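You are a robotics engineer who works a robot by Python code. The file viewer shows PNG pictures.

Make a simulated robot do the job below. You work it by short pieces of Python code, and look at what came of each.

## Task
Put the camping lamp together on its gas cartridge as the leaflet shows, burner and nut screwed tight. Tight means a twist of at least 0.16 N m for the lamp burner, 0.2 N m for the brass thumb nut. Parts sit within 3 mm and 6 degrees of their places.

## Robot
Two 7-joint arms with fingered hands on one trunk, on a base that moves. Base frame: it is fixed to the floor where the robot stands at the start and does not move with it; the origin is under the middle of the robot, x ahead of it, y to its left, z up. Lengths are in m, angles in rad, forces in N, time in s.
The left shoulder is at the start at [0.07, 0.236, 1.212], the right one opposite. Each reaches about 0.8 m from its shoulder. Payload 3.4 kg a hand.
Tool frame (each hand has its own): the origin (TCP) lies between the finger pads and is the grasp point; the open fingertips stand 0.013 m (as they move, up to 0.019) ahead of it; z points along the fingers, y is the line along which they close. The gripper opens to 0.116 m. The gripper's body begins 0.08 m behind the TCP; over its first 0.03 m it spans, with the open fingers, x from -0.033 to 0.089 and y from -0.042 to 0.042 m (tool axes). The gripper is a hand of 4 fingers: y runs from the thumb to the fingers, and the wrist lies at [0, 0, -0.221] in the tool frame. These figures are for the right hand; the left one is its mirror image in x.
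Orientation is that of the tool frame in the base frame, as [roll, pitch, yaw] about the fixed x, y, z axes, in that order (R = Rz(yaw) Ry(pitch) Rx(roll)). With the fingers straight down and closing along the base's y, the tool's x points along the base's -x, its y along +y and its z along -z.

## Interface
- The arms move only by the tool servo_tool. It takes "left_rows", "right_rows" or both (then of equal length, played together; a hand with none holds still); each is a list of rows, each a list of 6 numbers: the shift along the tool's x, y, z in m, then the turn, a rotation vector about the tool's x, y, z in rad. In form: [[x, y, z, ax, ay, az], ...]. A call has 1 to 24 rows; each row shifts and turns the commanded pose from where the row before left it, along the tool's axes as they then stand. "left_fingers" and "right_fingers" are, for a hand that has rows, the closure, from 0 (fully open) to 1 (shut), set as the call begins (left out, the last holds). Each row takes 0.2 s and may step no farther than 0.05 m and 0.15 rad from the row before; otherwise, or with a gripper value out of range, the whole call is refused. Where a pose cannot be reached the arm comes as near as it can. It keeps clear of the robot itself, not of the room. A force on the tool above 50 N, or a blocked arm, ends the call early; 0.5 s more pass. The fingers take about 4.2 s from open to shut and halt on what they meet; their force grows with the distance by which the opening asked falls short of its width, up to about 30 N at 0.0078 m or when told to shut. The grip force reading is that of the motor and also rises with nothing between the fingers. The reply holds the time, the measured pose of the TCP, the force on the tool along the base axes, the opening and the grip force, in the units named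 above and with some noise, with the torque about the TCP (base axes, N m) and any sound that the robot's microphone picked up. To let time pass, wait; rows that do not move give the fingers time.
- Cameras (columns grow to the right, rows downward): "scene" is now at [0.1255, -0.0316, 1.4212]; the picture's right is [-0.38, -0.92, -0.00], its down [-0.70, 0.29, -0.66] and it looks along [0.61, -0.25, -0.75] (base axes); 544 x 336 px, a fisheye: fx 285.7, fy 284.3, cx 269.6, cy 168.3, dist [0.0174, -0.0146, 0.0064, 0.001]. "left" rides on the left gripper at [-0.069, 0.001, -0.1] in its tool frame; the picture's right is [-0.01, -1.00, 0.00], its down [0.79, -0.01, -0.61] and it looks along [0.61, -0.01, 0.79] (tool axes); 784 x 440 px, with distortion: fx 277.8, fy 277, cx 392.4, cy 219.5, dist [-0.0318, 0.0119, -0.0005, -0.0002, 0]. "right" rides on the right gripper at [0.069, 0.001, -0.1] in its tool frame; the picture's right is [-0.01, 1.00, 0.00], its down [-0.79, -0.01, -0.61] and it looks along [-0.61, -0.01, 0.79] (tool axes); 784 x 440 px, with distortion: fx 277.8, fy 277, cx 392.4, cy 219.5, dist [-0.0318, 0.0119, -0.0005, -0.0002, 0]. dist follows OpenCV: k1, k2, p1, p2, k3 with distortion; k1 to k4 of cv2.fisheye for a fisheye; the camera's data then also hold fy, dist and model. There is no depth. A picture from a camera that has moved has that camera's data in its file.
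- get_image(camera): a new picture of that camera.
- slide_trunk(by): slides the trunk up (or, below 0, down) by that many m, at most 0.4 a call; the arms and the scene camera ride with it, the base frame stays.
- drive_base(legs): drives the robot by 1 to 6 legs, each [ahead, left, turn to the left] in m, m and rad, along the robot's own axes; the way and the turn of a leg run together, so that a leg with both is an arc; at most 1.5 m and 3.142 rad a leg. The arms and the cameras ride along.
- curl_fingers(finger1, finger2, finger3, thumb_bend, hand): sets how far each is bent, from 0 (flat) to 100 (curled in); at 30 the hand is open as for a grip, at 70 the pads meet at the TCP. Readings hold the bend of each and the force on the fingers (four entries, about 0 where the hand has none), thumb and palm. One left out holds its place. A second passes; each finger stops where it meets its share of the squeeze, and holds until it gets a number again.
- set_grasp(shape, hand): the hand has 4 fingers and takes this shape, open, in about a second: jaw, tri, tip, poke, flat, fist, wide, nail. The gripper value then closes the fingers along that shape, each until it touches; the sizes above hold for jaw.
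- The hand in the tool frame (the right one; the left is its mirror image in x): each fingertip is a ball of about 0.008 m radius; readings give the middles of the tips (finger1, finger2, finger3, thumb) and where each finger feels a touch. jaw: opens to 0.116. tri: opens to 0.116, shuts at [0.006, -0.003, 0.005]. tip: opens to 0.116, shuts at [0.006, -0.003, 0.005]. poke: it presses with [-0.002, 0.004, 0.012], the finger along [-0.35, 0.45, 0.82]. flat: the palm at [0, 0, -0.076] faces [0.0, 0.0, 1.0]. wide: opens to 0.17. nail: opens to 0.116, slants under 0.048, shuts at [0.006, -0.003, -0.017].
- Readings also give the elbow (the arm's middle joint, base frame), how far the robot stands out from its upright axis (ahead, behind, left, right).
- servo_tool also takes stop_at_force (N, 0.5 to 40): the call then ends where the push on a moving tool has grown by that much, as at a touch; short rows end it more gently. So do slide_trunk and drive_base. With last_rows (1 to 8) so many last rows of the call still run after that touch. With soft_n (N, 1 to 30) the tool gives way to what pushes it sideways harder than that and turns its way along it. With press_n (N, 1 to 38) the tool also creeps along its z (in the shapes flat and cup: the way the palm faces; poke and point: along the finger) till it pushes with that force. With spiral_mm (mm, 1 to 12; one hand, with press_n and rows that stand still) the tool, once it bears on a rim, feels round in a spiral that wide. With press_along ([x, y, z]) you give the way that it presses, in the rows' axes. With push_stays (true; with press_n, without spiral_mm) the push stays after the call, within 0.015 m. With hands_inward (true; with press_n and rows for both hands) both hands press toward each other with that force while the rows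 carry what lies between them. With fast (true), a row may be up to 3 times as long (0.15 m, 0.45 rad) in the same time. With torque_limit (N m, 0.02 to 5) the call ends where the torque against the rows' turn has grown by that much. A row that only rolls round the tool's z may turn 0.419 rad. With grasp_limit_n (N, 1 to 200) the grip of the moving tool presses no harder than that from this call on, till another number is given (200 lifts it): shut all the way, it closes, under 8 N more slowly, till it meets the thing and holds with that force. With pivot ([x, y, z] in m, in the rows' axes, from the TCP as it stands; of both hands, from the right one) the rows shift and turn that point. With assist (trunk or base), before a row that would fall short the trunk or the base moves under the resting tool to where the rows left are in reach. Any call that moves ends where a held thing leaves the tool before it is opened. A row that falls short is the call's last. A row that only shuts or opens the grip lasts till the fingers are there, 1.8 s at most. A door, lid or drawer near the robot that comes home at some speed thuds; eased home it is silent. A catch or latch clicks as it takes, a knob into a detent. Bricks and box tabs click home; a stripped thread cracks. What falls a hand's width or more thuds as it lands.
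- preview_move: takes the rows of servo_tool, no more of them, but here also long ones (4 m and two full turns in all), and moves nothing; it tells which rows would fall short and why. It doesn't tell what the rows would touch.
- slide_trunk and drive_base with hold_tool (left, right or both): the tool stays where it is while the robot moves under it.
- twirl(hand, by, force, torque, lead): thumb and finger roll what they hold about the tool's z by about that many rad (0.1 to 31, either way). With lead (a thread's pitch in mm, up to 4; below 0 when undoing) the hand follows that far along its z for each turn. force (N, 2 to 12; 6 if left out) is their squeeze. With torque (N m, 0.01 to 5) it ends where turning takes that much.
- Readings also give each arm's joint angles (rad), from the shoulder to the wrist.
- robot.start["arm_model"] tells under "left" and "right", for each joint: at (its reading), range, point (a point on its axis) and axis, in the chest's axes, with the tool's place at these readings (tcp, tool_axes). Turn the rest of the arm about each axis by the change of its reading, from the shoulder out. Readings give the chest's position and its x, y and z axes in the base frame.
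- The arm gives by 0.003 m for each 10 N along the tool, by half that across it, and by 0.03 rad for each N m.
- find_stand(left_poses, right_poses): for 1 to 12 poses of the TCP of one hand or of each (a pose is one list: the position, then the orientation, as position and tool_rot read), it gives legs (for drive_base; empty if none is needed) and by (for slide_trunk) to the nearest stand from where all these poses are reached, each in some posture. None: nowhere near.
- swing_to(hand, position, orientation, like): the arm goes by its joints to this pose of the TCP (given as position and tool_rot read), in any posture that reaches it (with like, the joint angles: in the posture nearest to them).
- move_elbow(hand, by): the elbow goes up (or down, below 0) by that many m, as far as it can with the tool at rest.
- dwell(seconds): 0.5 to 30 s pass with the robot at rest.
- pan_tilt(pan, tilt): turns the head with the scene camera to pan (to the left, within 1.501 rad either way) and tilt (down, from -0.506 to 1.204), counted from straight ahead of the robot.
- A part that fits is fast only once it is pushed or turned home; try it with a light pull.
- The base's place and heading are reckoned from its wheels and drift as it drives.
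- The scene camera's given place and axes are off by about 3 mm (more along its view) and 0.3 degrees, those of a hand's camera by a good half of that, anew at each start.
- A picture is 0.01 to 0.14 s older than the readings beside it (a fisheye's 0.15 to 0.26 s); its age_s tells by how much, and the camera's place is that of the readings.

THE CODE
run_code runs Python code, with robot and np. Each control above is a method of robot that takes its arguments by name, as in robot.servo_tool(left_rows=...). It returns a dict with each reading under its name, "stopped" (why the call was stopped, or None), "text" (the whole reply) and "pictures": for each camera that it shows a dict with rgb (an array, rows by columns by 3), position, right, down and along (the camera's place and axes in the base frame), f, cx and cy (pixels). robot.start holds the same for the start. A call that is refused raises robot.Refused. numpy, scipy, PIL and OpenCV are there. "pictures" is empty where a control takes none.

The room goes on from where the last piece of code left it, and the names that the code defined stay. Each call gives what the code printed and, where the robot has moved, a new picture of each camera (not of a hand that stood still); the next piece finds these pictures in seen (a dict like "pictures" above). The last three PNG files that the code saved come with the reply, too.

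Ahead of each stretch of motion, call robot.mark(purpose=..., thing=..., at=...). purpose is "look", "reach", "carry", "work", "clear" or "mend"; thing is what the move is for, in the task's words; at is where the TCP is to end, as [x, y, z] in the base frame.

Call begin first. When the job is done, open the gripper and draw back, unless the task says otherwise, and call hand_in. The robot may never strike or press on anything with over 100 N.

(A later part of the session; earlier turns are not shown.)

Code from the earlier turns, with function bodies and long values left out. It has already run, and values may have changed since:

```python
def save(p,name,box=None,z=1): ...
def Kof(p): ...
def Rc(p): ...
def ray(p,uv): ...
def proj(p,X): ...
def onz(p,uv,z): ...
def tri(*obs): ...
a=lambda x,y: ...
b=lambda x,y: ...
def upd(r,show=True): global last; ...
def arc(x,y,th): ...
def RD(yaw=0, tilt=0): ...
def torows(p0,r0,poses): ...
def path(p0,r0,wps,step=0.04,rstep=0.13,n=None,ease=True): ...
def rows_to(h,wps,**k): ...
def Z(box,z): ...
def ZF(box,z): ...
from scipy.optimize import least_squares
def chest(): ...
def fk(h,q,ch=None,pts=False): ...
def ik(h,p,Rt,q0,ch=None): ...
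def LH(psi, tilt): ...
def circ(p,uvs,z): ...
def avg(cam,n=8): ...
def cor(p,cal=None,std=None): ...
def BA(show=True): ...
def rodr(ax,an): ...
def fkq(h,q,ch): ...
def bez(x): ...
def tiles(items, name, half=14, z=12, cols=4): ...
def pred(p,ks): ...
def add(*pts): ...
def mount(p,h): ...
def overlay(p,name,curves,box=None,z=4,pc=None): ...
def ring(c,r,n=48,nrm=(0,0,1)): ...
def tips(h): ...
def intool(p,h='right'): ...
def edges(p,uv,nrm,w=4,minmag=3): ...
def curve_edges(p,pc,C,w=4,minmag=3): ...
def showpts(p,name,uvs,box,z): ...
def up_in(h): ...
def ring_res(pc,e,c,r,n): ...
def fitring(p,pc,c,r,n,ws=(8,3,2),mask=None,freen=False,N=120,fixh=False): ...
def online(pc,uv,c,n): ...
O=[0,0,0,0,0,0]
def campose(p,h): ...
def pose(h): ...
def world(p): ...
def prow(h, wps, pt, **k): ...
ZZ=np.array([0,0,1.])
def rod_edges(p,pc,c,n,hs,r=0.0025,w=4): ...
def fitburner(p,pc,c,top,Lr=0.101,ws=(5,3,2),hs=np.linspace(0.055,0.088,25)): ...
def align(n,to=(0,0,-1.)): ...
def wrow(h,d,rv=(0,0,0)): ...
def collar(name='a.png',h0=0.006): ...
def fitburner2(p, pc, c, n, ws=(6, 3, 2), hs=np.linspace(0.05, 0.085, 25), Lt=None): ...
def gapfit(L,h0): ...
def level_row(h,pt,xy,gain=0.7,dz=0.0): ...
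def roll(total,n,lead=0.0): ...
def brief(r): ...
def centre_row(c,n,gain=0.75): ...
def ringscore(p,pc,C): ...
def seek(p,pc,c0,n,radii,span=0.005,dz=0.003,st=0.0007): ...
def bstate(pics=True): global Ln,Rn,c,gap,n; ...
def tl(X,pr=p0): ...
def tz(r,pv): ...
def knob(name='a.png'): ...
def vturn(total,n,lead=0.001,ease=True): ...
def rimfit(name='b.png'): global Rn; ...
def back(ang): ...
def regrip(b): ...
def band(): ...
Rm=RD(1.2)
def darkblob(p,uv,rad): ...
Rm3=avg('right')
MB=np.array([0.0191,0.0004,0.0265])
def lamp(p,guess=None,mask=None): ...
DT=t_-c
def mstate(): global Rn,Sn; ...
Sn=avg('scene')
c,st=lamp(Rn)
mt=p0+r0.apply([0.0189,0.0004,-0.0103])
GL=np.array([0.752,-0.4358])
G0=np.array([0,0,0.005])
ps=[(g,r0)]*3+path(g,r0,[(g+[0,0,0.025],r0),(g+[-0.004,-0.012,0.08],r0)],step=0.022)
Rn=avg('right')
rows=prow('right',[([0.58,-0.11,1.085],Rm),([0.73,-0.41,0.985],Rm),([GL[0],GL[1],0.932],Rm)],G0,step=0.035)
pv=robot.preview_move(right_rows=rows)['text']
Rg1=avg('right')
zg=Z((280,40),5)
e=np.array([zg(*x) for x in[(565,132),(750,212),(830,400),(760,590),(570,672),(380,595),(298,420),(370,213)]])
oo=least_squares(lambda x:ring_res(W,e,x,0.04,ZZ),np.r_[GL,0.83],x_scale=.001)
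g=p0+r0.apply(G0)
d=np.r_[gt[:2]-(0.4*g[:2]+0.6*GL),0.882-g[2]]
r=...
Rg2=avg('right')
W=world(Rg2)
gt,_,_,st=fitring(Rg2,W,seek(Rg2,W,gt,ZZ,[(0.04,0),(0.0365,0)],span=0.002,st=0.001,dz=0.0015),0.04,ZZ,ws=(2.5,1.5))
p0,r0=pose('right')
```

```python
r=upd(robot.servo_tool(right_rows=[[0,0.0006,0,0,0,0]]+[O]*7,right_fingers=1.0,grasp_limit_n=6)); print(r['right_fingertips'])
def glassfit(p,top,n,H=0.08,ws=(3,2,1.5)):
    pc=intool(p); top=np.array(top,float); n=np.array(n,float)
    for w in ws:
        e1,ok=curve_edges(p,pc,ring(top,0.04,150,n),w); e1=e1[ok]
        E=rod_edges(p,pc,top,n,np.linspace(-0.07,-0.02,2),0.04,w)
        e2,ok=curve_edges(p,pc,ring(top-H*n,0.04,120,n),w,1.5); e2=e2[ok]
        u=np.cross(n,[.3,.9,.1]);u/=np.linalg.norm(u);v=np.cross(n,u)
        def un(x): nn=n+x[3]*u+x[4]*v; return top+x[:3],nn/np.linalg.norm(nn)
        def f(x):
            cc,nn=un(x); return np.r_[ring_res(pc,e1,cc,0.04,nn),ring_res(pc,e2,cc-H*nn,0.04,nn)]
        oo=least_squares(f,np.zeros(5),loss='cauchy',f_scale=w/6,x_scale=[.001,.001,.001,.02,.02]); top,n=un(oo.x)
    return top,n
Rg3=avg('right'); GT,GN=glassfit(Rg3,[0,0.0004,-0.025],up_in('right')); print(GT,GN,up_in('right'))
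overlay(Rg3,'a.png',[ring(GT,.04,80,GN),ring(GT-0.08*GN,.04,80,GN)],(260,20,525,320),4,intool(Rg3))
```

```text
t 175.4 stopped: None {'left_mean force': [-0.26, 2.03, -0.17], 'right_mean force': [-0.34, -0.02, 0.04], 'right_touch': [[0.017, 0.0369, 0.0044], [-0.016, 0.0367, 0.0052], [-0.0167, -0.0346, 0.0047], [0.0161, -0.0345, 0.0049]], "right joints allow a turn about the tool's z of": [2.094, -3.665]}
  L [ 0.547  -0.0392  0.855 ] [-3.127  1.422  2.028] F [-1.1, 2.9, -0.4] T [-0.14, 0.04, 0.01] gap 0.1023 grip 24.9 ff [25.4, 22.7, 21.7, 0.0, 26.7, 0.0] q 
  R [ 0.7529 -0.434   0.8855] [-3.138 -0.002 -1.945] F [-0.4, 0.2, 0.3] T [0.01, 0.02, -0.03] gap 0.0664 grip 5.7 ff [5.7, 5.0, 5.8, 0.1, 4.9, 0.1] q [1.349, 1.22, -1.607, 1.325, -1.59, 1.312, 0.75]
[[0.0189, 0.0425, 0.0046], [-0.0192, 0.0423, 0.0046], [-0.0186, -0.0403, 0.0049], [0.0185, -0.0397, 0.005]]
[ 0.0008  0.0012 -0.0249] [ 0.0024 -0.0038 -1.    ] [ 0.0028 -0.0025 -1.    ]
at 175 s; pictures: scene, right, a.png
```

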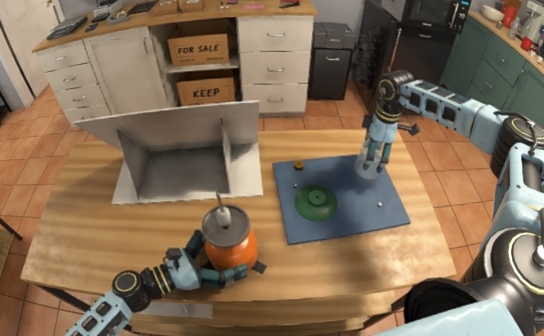

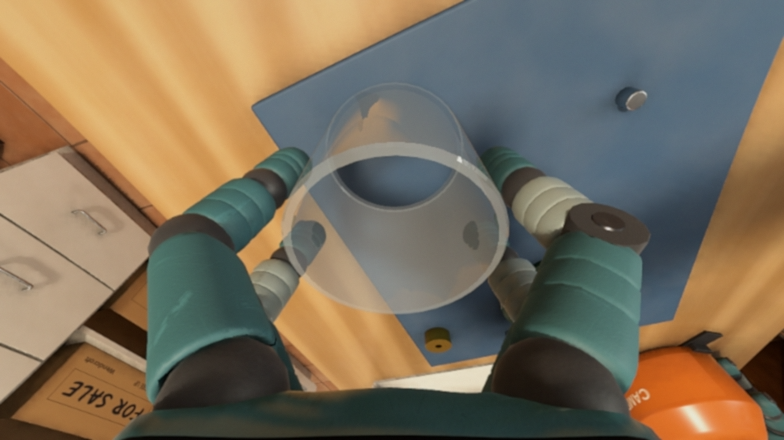

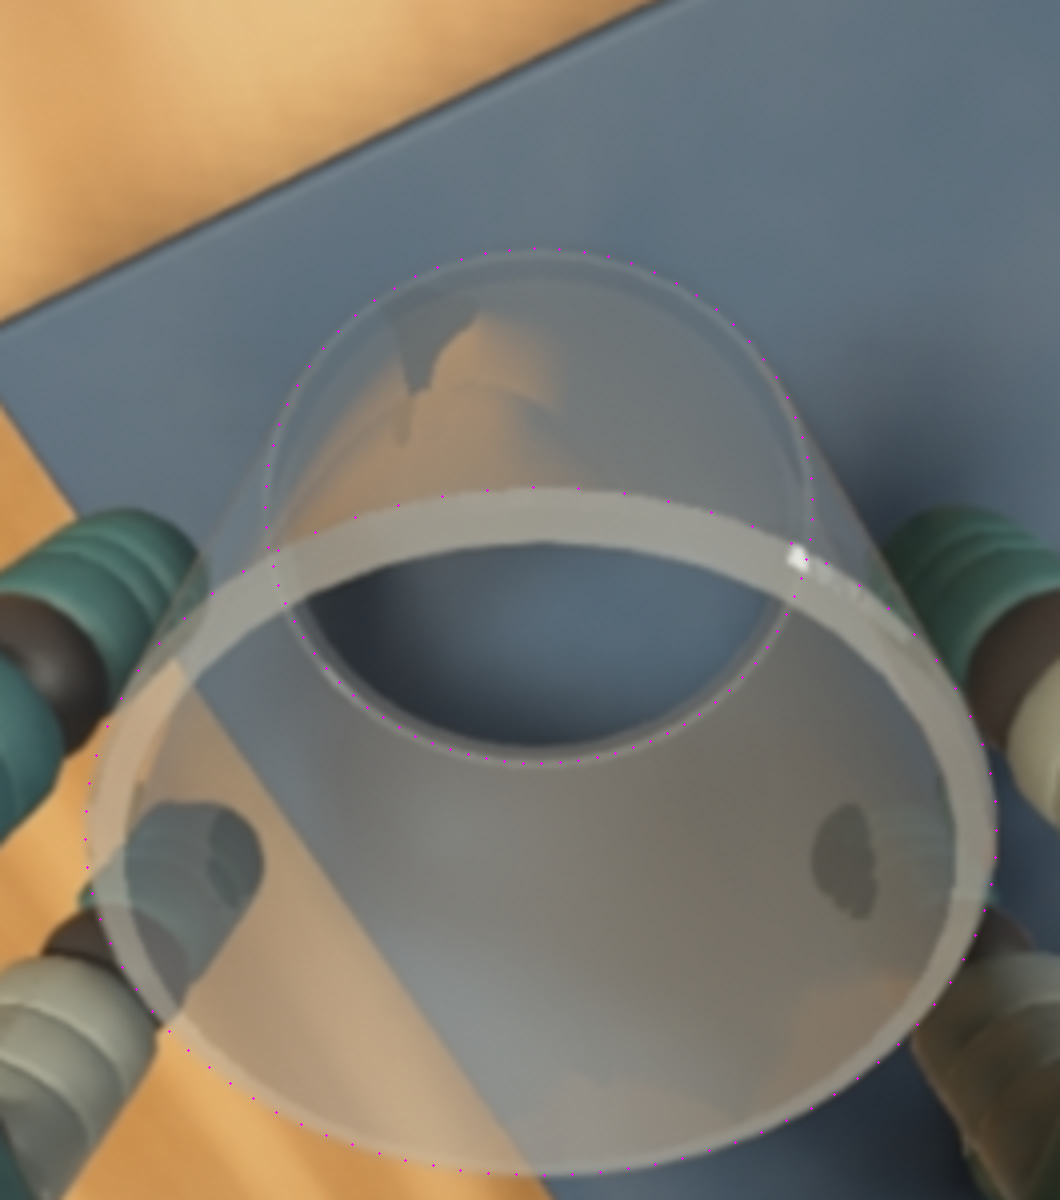

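```python
GB=GT-0.08*GN; RIM=np.array([0.5523,-0.0486,0.9627])
p0,r0=pose('right'); g=p0+r0.apply(GB)
ps=[(g+[0,0,z],r0) for z in(0.005,0.02)]+path(g+[0,0,0.02],r0,[(g+[-0.015,0.02,0.09],Rm),([0.625,-0.24,1.065],Rm),([0.566,-0.10,1.083],Rm),([RIM[0],RIM[1],1.075],Rm)],step=0.035)
rows=torows(p0,r0,[(p-r_.apply(GB),r_) for p,r_ in ps])
pv=robot.preview_move(right_rows=rows)['text'];print(len(rows),pv); assert 'every row' in pv
robot.mark(purpose='carry',thing='glass',at=[float(RIM[0]),float(RIM[1]),1.011])
r=upd(robot.servo_tool(right_rows=rows)); assert r['stopped'] is None
Rg4=avg('right'); GT,GN=glassfit(Rg4,GT,GN); GB2=GT-0.08*GN; print(GT,GN,GB2-GB)
if np.linalg.norm(GB2-GB)<0.002:
    GB=GB2; p0,r0=pose('right'); g=p0+r0.apply(GB); print(g)
    d=np.r_[(RIM[:2]-g[:2])*0.4,RIM[2]+0.006-g[2]]
    r=upd(robot.servo_tool(right_rows=[wrow('right',d*k) for k in(0.1,0.2,0.2,0.2,0.15,0.1,0.05)]))
    Rg4=avg('right')
W=world(Rg4); p0,r0=pose('right'); g=p0+r0.apply(GB); print(g,r0.apply(GN))
overlay(Rg4,'a.png',[ring(g,.04,40),ring(RIM,.045,40)],(300,60,490,230),7,W)
Sn=avg('scene'); save(Sn,'b.png',(180,150,270,260),10)
```

```text
19 every row is in reach
right fingertips at the last pose, as now bent (base frame): [[0.508, -0.049, 1.125], [0.523, -0.014, 1.125], [0.599, -0.044, 1.125], [0.585, -0.079, 1.125]]
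t 179.9 stopped: None {'right_touch': [[0.0165, 0.0367, 0.0051], [-0.0159, 0.0371, 0.0056], [-0.017, -0.0355, 0.0048], [0.0161, -0.0352, 0.005]], "right joints allow a turn about the tool's z of": [1.047, -5.061]}
  L [ 0.547  -0.0392  0.8549] [-3.141  1.422  2.015] F [-0.8, -0.5, -0.4] T [-0.07, -0.06, -0.01] gap 0.1023 grip 25.2 ff [25.4, 22.1, 22.3, 0.1, 26.6, 0.1] q 
  R [ 0.5549 -0.0464  1.1325] [-3.138 -0.005 -1.942] F [0.8, 0.3, -1.7] T [-0.02, 0.01, 0.02] gap 0.0664 grip 6.3 ff [5.7, 4.8, 5.8, 0.0, 4.8, 0.0] q [1.829, 0.485, -1.405, 1.827, -1.274, 1.787, 2.033]
[ 0.0008  0.0012 -0.0247] [ 0.005  -0.0044 -1.    ] [-0.0002  0.      0.0002]
[ 0.554  -0.0461  1.0791]
t 182.3 stopped: None {'right_touch': [[0.0167, 0.0368, 0.0049], [-0.0156, 0.0368, 0.0052], [-0.0171, -0.0344, 0.0049], [0.0159, -0.0344, 0.0051]], "right joints allow a turn about the tool's z of": [0.873, -5.061]}
  L [ 0.547  -0.0392  0.8549] [-3.141  1.422  2.015] F [-0.4, 0.2, -0.3] T [-0.12, -0.12, 0.02] gap 0.1023 grip 25.0 ff [25.4, 22.2, 22.3, 0.1, 26.7, 0.0] q 
  R [ 0.5532 -0.0472  1.022 ] [-3.14   0.001 -1.943] F [-0.4, 0.3, -1.7] T [0.0, 0.0, -0.05] gap 0.0664 grip 6.0 ff [5.7, 4.9, 5.7, 0.0, 4.7, 0.0] q [1.669, 0.534, -1.574, 1.951, -1.478, 1.581, 2.058]
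[ 0.5533 -0.0471  0.9647] [ 0.0012 -0.0071  1.    ]
at 182 s; pictures: scene, right, a.png, b.png
```

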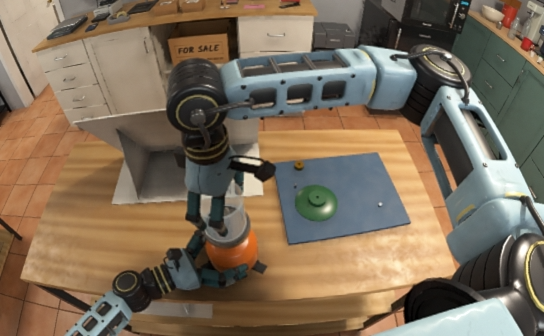

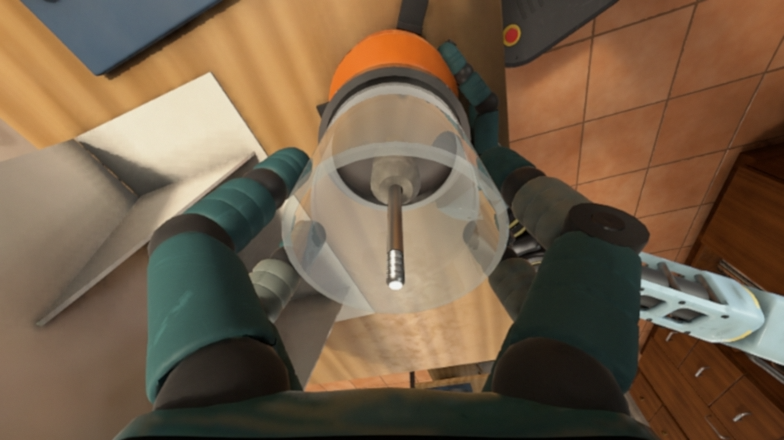

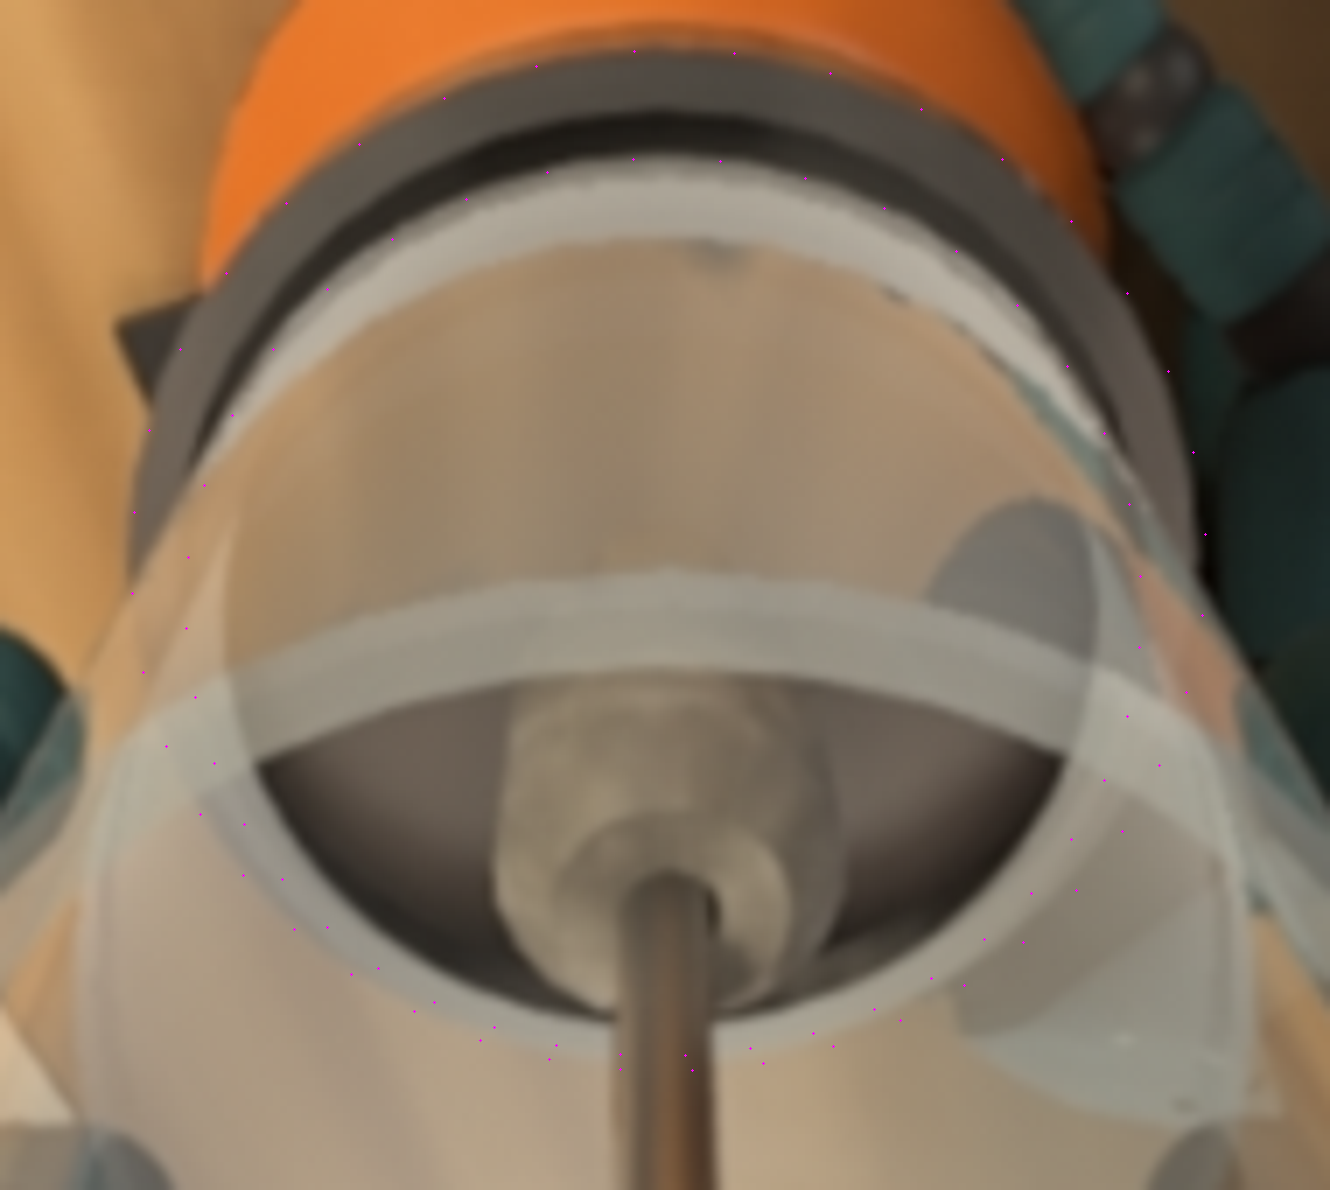

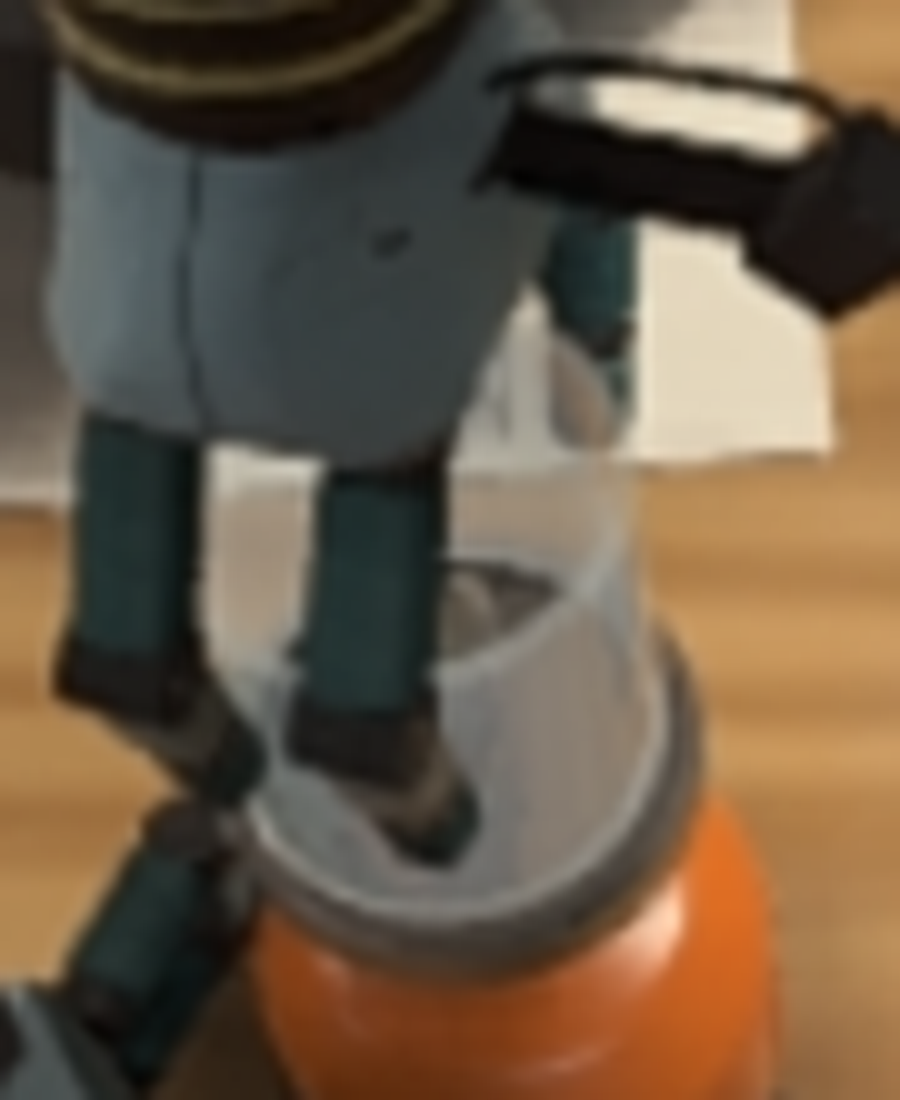

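```python
def lamp2(p,topuv):
    W=world(p); c=RIM.copy()
    for w in(3,2,1.5):
        e1,ok=curve_edges(p,W,ring(c,0.045,200),w); e1=e1[ok&(e1[:,1]<138)&(np.abs(e1[:,0]-394)>30)]
        e2,ok=curve_edges(p,W,ring(c,0.0407,200),min(w,2)); e2=e2[ok&(e2[:,1]<100)]
        oo=least_squares(lambda x:np.r_[ring_res(W,e1,x,0.045,ZZ),ring_res(W,e2,x,0.0407,ZZ),(proj(W,x+DT)-topuv)*0.7],c,loss='cauchy',f_scale=0.5,x_scale=.001); c=oo.x
    return c,oo.fun[-2:]
im=Rg4['rgb'][280:293,388:404].astype(float).min(2); w_=(im>200); yy,xx=np.mgrid[280:293,388:404]; tuv=np.array([xx[w_&(yy>281)].mean(),yy[w_&(yy>281)].mean()]); print(tuv)
c,e_=lamp2(Rg4,tuv); print(c,e_)
GT,GN=glassfit(Rg4,GT,GN,ws=(1.5,1.5)); GB=GT-0.08*GN; g=p0+r0.apply(GB); print(GB,'rim minus glass bottom',c-g)
```

```text
[395.2125 285.275 ]
[ 0.5528 -0.049   0.9614] [-0.2404 -0.3183]
[0.0006 0.0011 0.0552] rim minus glass bottom [-0.0009 -0.0016 -0.0034]
at 182 s; pictures: none, as the robot has not moved
```

```python
r=upd(robot.servo_tool(right_rows=[wrow('right',[-0.0008,-0.0014,-0.0005])]+[wrow('right',[0,0,-0.0012])]*11,stop_at_force=3))
Rg5=avg('right'); W=world(Rg5); p0,r0=pose('right')
GT,GN=glassfit(Rg5,GT,GN,ws=(2,1.5)); GB=GT-0.08*GN; g=p0+r0.apply(GB); print(GT,GN,g-RIM,r0.apply(GN),proj(W,RIM+DT))
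overlay(Rg5,'a.png',[ring(g,.04,40),ring(RIM,.045,40),RIM+DT,ring(p0+r0.apply(GT),.04,60,r0.apply(GN))],(270,50,520,330),4,W)
Sn=avg('scene'); save(Sn,'b.png',(180,150,270,260),10)
```

```text
t 184.9 stopped: None {'right_touch': [[0.017, 0.0374, 0.0053], [-0.0157, 0.0369, 0.0053], [-0.0172, -0.0347, 0.0055], [0.0156, -0.0348, 0.0053]], "right joints allow a turn about the tool's z of": [0.873, -5.061]}
  L [ 0.547  -0.0392  0.8549] [-3.141  1.422  2.015] F [0.1, -0.6, -0.9] T [-0.08, -0.07, -0.02] gap 0.1023 grip 25.2 ff [25.4, 22.2, 22.2, 0.1, 26.7, 0.1] q 
  R [ 0.5531 -0.0489  1.0077] [-3.14   0.001 -1.943] F [0.9, 0.2, 0.8] T [-0.01, -0.01, 0.04] gap 0.0664 grip 6.3 ff [5.7, 5.1, 5.7, 0.1, 4.7, 0.0] q [1.648, 0.543, -1.593, 1.962, -1.506, 1.56, 2.061]
[ 0.0007  0.0013 -0.025 ] [-0.0059  0.0016 -1.    ] [ 0.0004 -0.0022 -0.0088] [-0.0011  0.0034  1.    ] [398.535  327.2015]
at 185 s; pictures: scene, right, a.png, b.png
```

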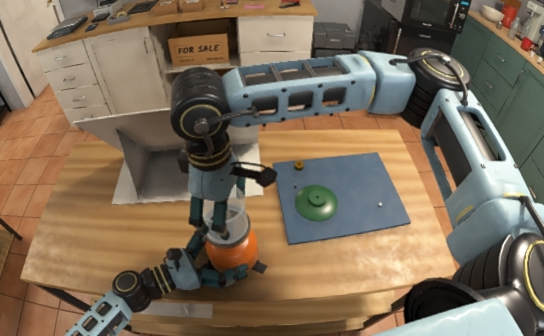

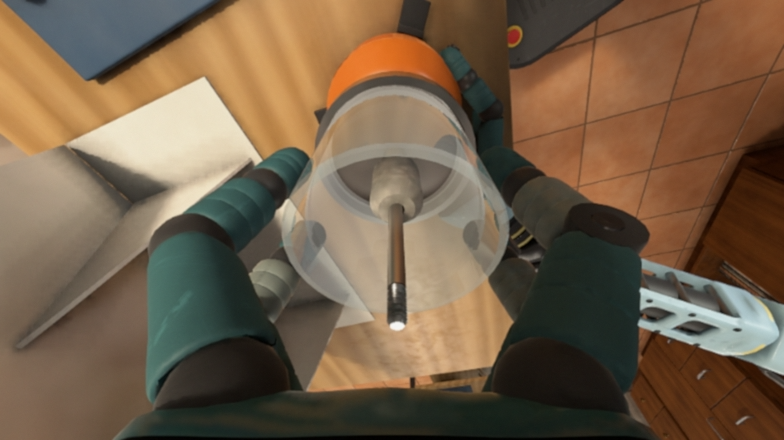

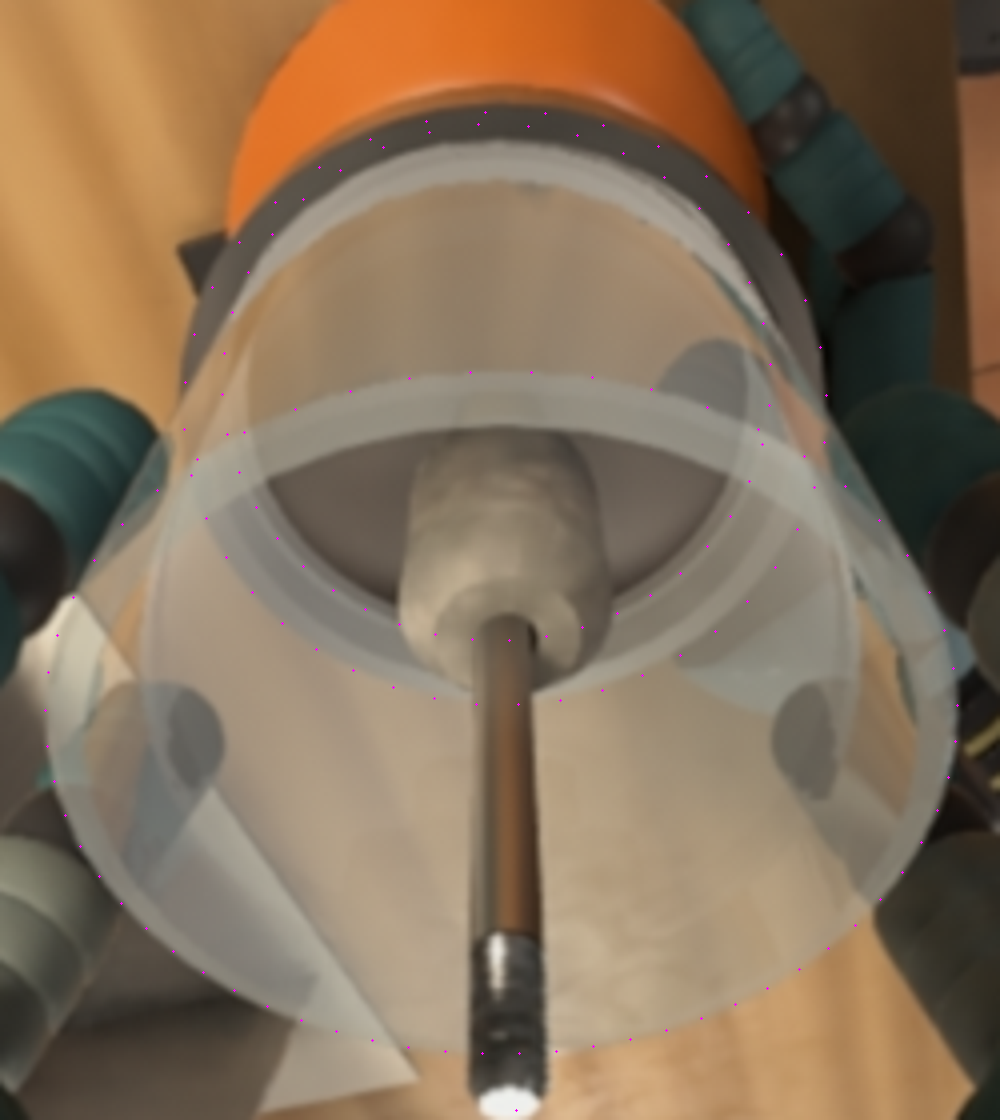

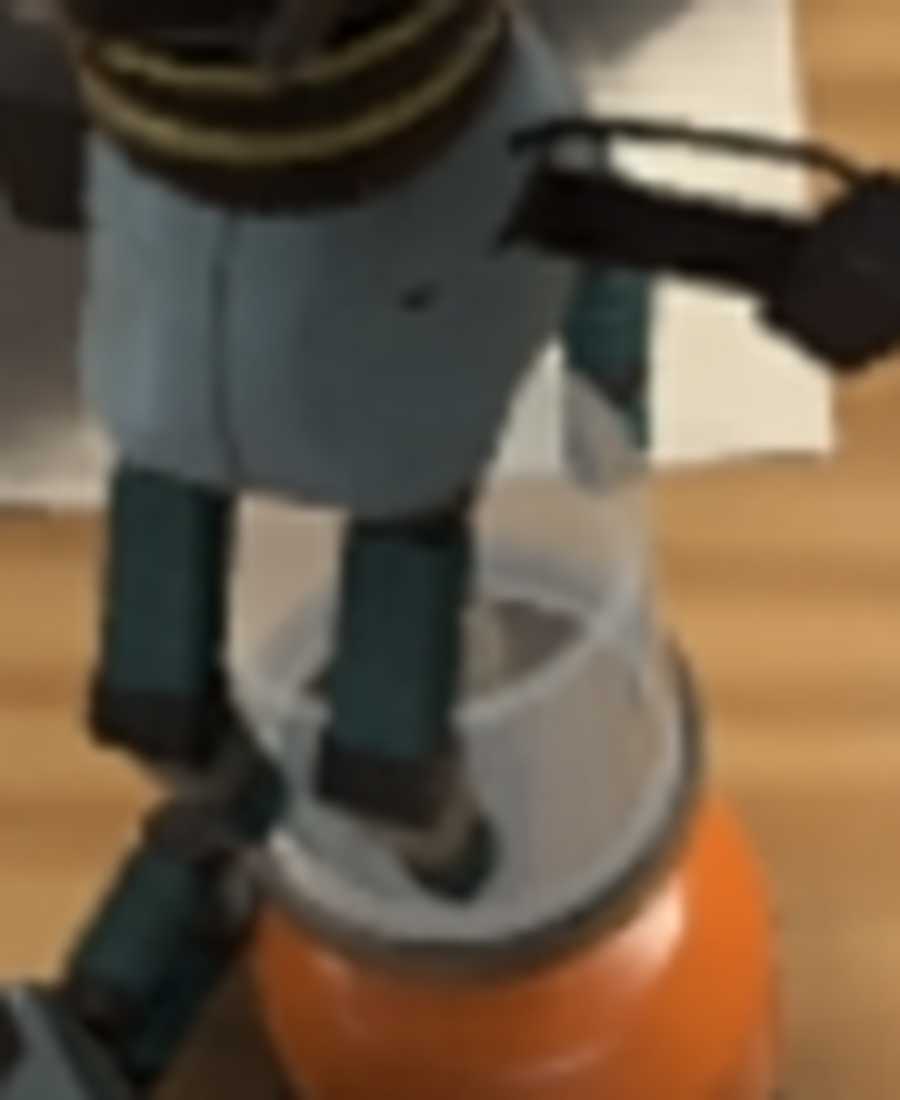

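```python
CAP=np.array([0.6604,-0.2596])
p0,r0=pose('right'); g=p0+r0.apply(G0)
robot.mark(purpose='clear',thing='glass',at=list(map(float,p0+[0,-0.005,0.07])))
ps=[(g,r0)]*3+path(g,r0,[(g+[0,0,0.04],r0),(g+[0,-0.006,0.072],r0)],step=0.022)
r=upd(robot.servo_tool(right_rows=torows(p0,r0,[(p-r_.apply(G0),r_) for p,r_ in ps]),right_fingers=0.25)); assert r['stopped'] is None
Rg6=avg('right'); W=world(Rg6); gt,_,_,st=fitring(Rg6,W,seek(Rg6,W,RIM+0.072*ZZ,ZZ,[(0.04,0),(0.0365,0)],span=0.003,st=0.001,dz=0.003),0.04,ZZ,ws=(2.5,1.5)); print('glass top',gt,st)
overlay(Rg6,'b.png',[ring(gt,.04,40),RIM+DT],(290,20,495,270),4,W)
rows=prow('right',[([0.575,-0.115,1.08],Rm),([0.645,-0.24,0.96],Rm),([CAP[0],CAP[1],0.878],Rm)],G0,step=0.03)
pv=robot.preview_move(right_rows=rows)['text'];print(len(rows),pv); assert 'every row' in pv
robot.mark(purpose='reach',thing='cap',at=[CAP[0],CAP[1],0.856])
r=upd(robot.servo_tool(right_rows=rows,right_fingers=0.62))
Rc1=avg('right'); W=world(Rc1)
overlay(Rc1,'a.png',[ring(np.r_[CAP,0.855],.0215,60),ring(np.r_[CAP,0.845],.0215,60),ring(np.r_[CAP,0.831],.055,80),ring(np.r_[CAP,0.855],.0033,12)],(280,30,505,260),5,W)
W=world(Rm3); c_=onz(W,(727.5,205),0.855); overlay(Rm3,'c.png',[ring(c_,.0215,60),ring(c_-0.01*ZZ,.0215,60),ring(c_-0.024*ZZ,.055,80)],(560,40,784,270),5,W)
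```

```text
t 187.7 stopped: None {"right joints allow a turn about the tool's z of": [1.571, -5.061]}
  L [ 0.547  -0.0392  0.8549] [-3.141  1.422  2.015] F [0.4, 0.1, -0.3] T [-0.1, -0.07, -0.02] gap 0.1023 grip 25.6 ff [25.5, 22.3, 22.2, 0.0, 26.6, 0.0] q 
  R [ 0.553  -0.0535  1.0769] [-3.141  0.003 -1.943] F [-0.3, -0.1, -0.3] T [0.03, 0.01, -0.01] gap 0.0886 grip 0.0 ff [0.0, 0.0, 0.1, 0.1, 0.0, 0.0] q [1.752, 0.548, -1.482, 1.939, -1.363, 1.682, 2.051]
glass top [ 0.5536 -0.0499  1.0337] (111, 0.2)
13 every row is in reach
right fingertips at the last pose, as now bent (base frame): [[0.605, -0.259, 0.878], [0.619, -0.224, 0.878], [0.716, -0.261, 0.878], [0.702, -0.297, 0.878]]
t 190.8 stopped: None {"right joints allow a turn about the tool's z of": [1.571, -4.363]}
  L [ 0.547  -0.0392  0.855 ] [-3.127  1.422  2.03 ] F [-0.6, 1.1, -0.1] T [-0.09, 0.0, -0.03] gap 0.1023 grip 24.9 ff [25.5, 22.2, 21.7, 0.0, 26.6, 0.0] q 
  R [ 0.6599 -0.2625  0.8832] [ 3.139 -0.005 -1.942] F [-1.0, -0.2, 0.8] T [-0.01, 0.0, 0.01] gap 0.0432 grip 0.0 ff [0.1, 0.0, 0.1, 0.1, 0.0, 0.1] q [1.372, 1.134, -1.67, 1.868, -1.738, 1.332, 1.4]
at 191 s; pictures: scene, right, b.png, a.png, c.png
```

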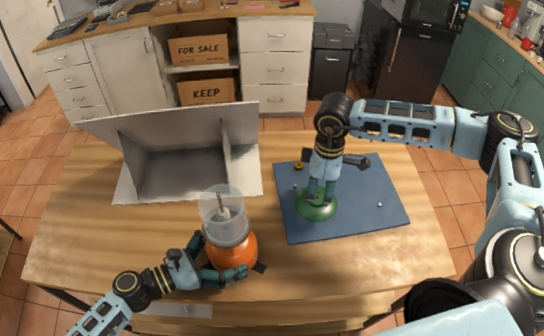

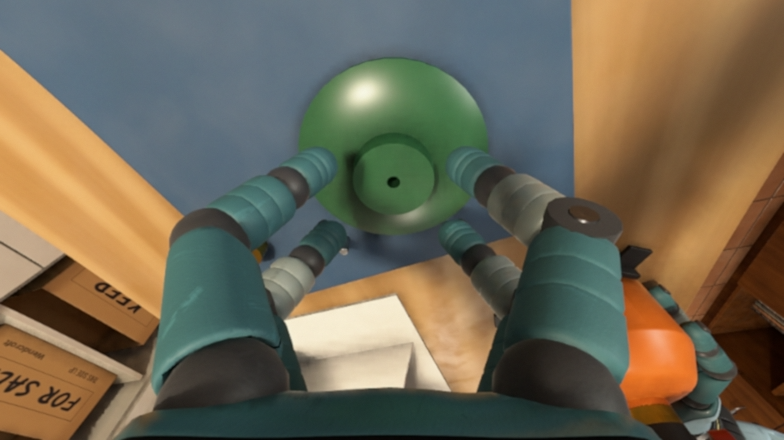

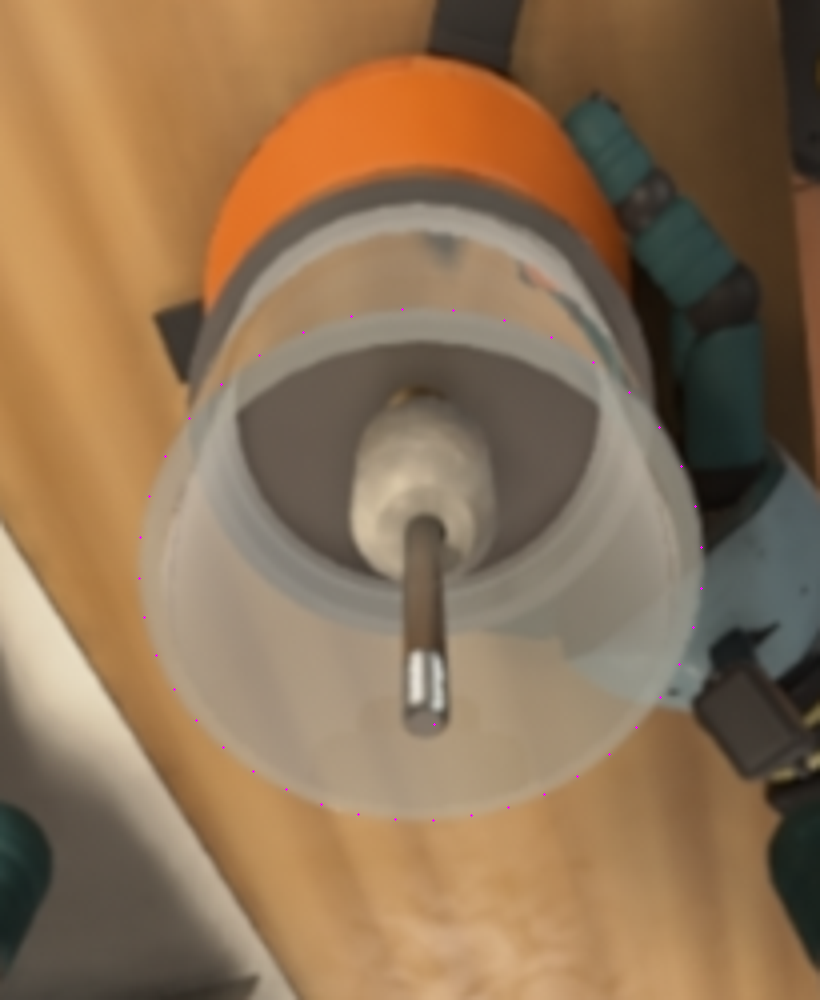

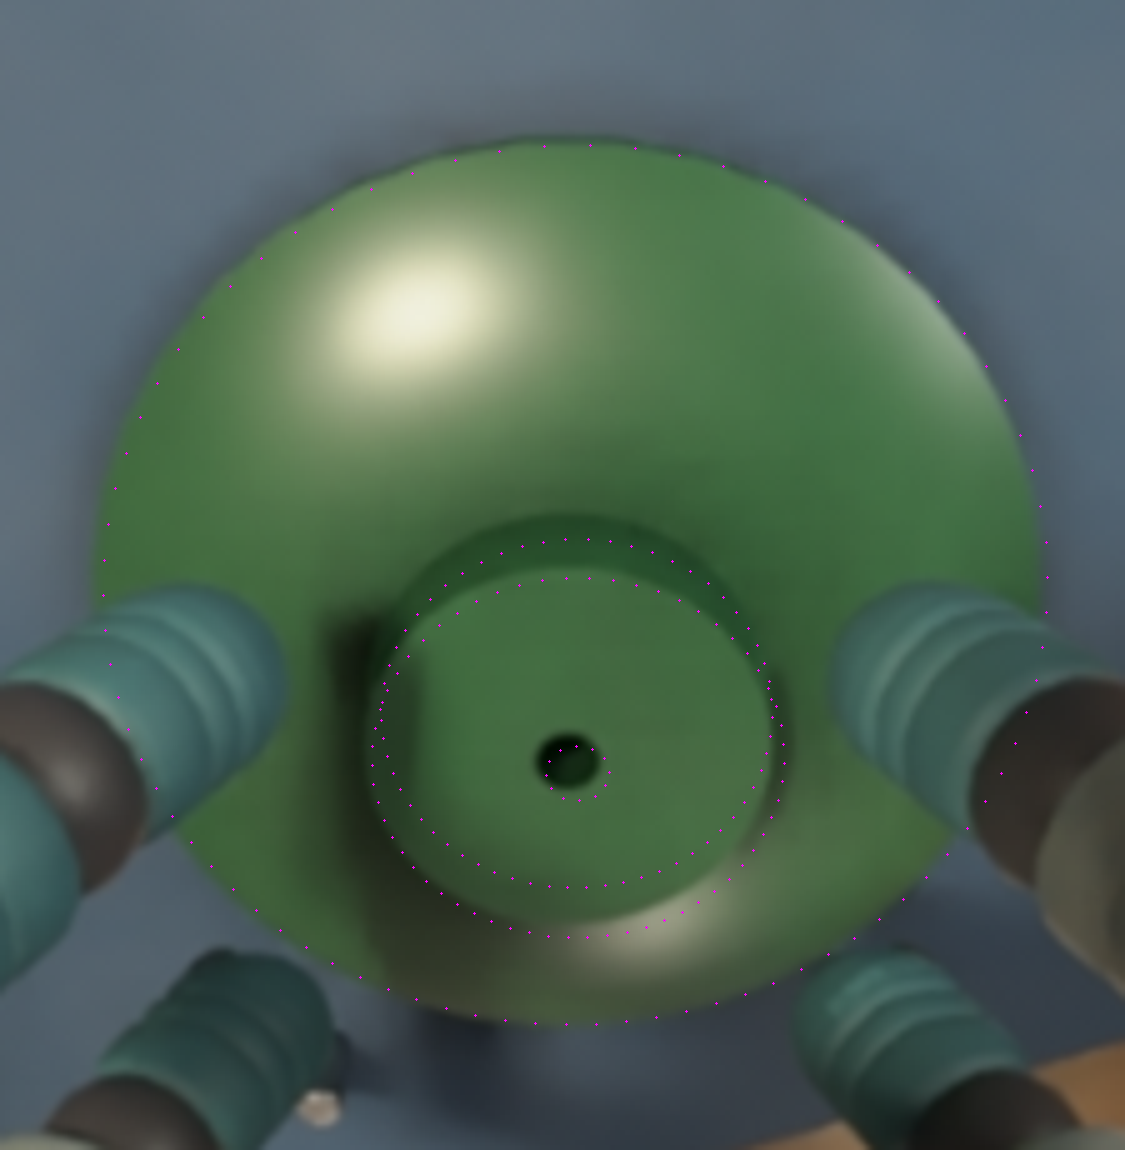

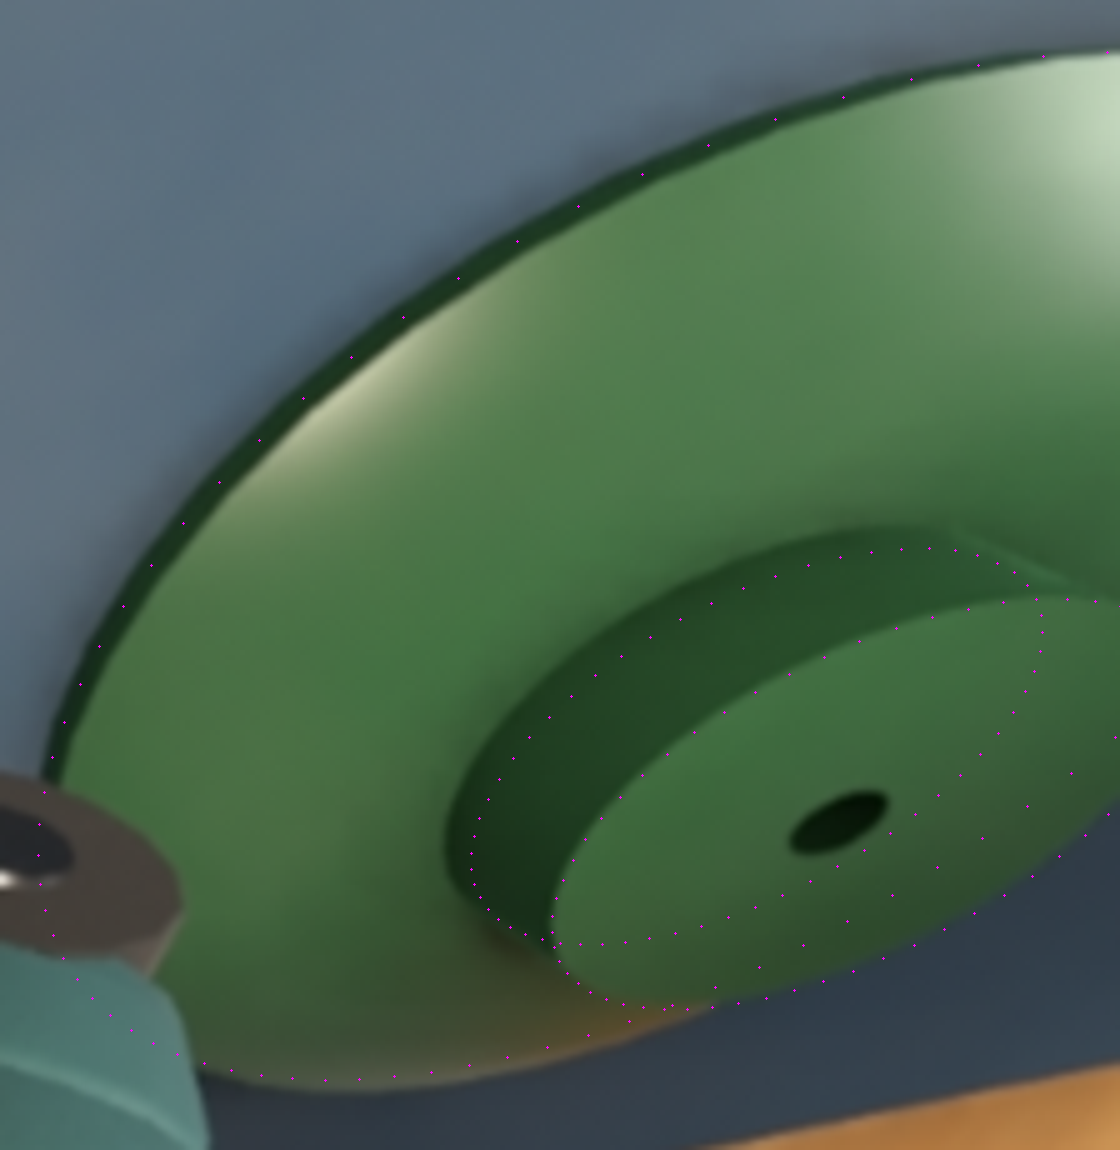

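```python
W=world(Rc1); uv=darkblob(Rc1,Z((280,30),5)(568,762),11); ct,e=tri((W,uv),(world(Rm3),(727.4,204.2))); print(ct,e)
ct=onz(W,uv,0.8553); p0,r0=pose('right'); g=p0+r0.apply(G0); print(ct,g)
d=np.r_[ct[:2]-(0.5*g[:2]+0.5*CAP),0.8497-(0.5*g[2]+0.5*0.878)]
r=upd(robot.servo_tool(right_rows=[wrow('right',d*[k1,k1,k2]) for k1,k2 in[(0.6,0.25),(0.4,0.35),(0,0.27),(0,0.13)]]))
Rc2=avg('right'); W=world(Rc2); uv2=darkblob(Rc2,proj(W,ct),13); print(tri((W,uv2),(world(Rc1),uv)))
p0,r0=pose('right'); ct2=onz(W,uv2,0.8553); ctt=r0.inv().apply(ct2-p0); print(ct2,ctt)
ck,_,_,st=fitring(Rc2,intool(Rc2),ctt,0.0215,up_in('right'),ws=(2.5,1.5)); print('knob fit',ck,st)
overlay(Rc2,'a.png',[ring(ct2,.0215,60),ring(ct2-0.0235*ZZ,.055,80),ring(ct2,.0033,12)],(270,50,515,280),5,W)
```

```text
[ 0.661  -0.2614  0.8568] [1.71, 2.09]
[ 0.6609 -0.2615  0.8553] [ 0.6608 -0.2637  0.8787]
t 191.9 stopped: None {'right_touch': [[0.0185, 0.0333, 0.0131], None, None, [0.0164, -0.0334, 0.0144]], "right joints allow a turn about the tool's z of": [1.571, -4.363]}
  L [ 0.547  -0.0393  0.855 ] [-3.127  1.422  2.028] F [-1.0, 0.1, 0.2] T [-0.15, 0.03, -0.01] gap 0.1023 grip 25.2 ff [25.4, 22.4, 21.7, 0.0, 26.5, 0.0] q 
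  R [ 0.6612 -0.2607  0.8563] [ 3.141 -0.004 -1.942] F [-0.1, 0.8, 2.3] T [-0.04, 0.0, 0.01] gap 0.0433 grip 0.1 ff [0.9, 0.0, 0.1, 0.0, 1.6, 0.0] q [1.361, 1.101, -1.738, 1.827, -1.763, 1.255, 1.405]
(array([ 0.6569, -0.2699,  0.8714]), [1.72, 1.41])
[ 0.6605 -0.2589  0.8553] [-0.0017  0.001   0.0019]
knob fit [-0.0022  0.001   0.0025] (118, 0.19)
at 192 s; pictures: scene, right, a.png
```

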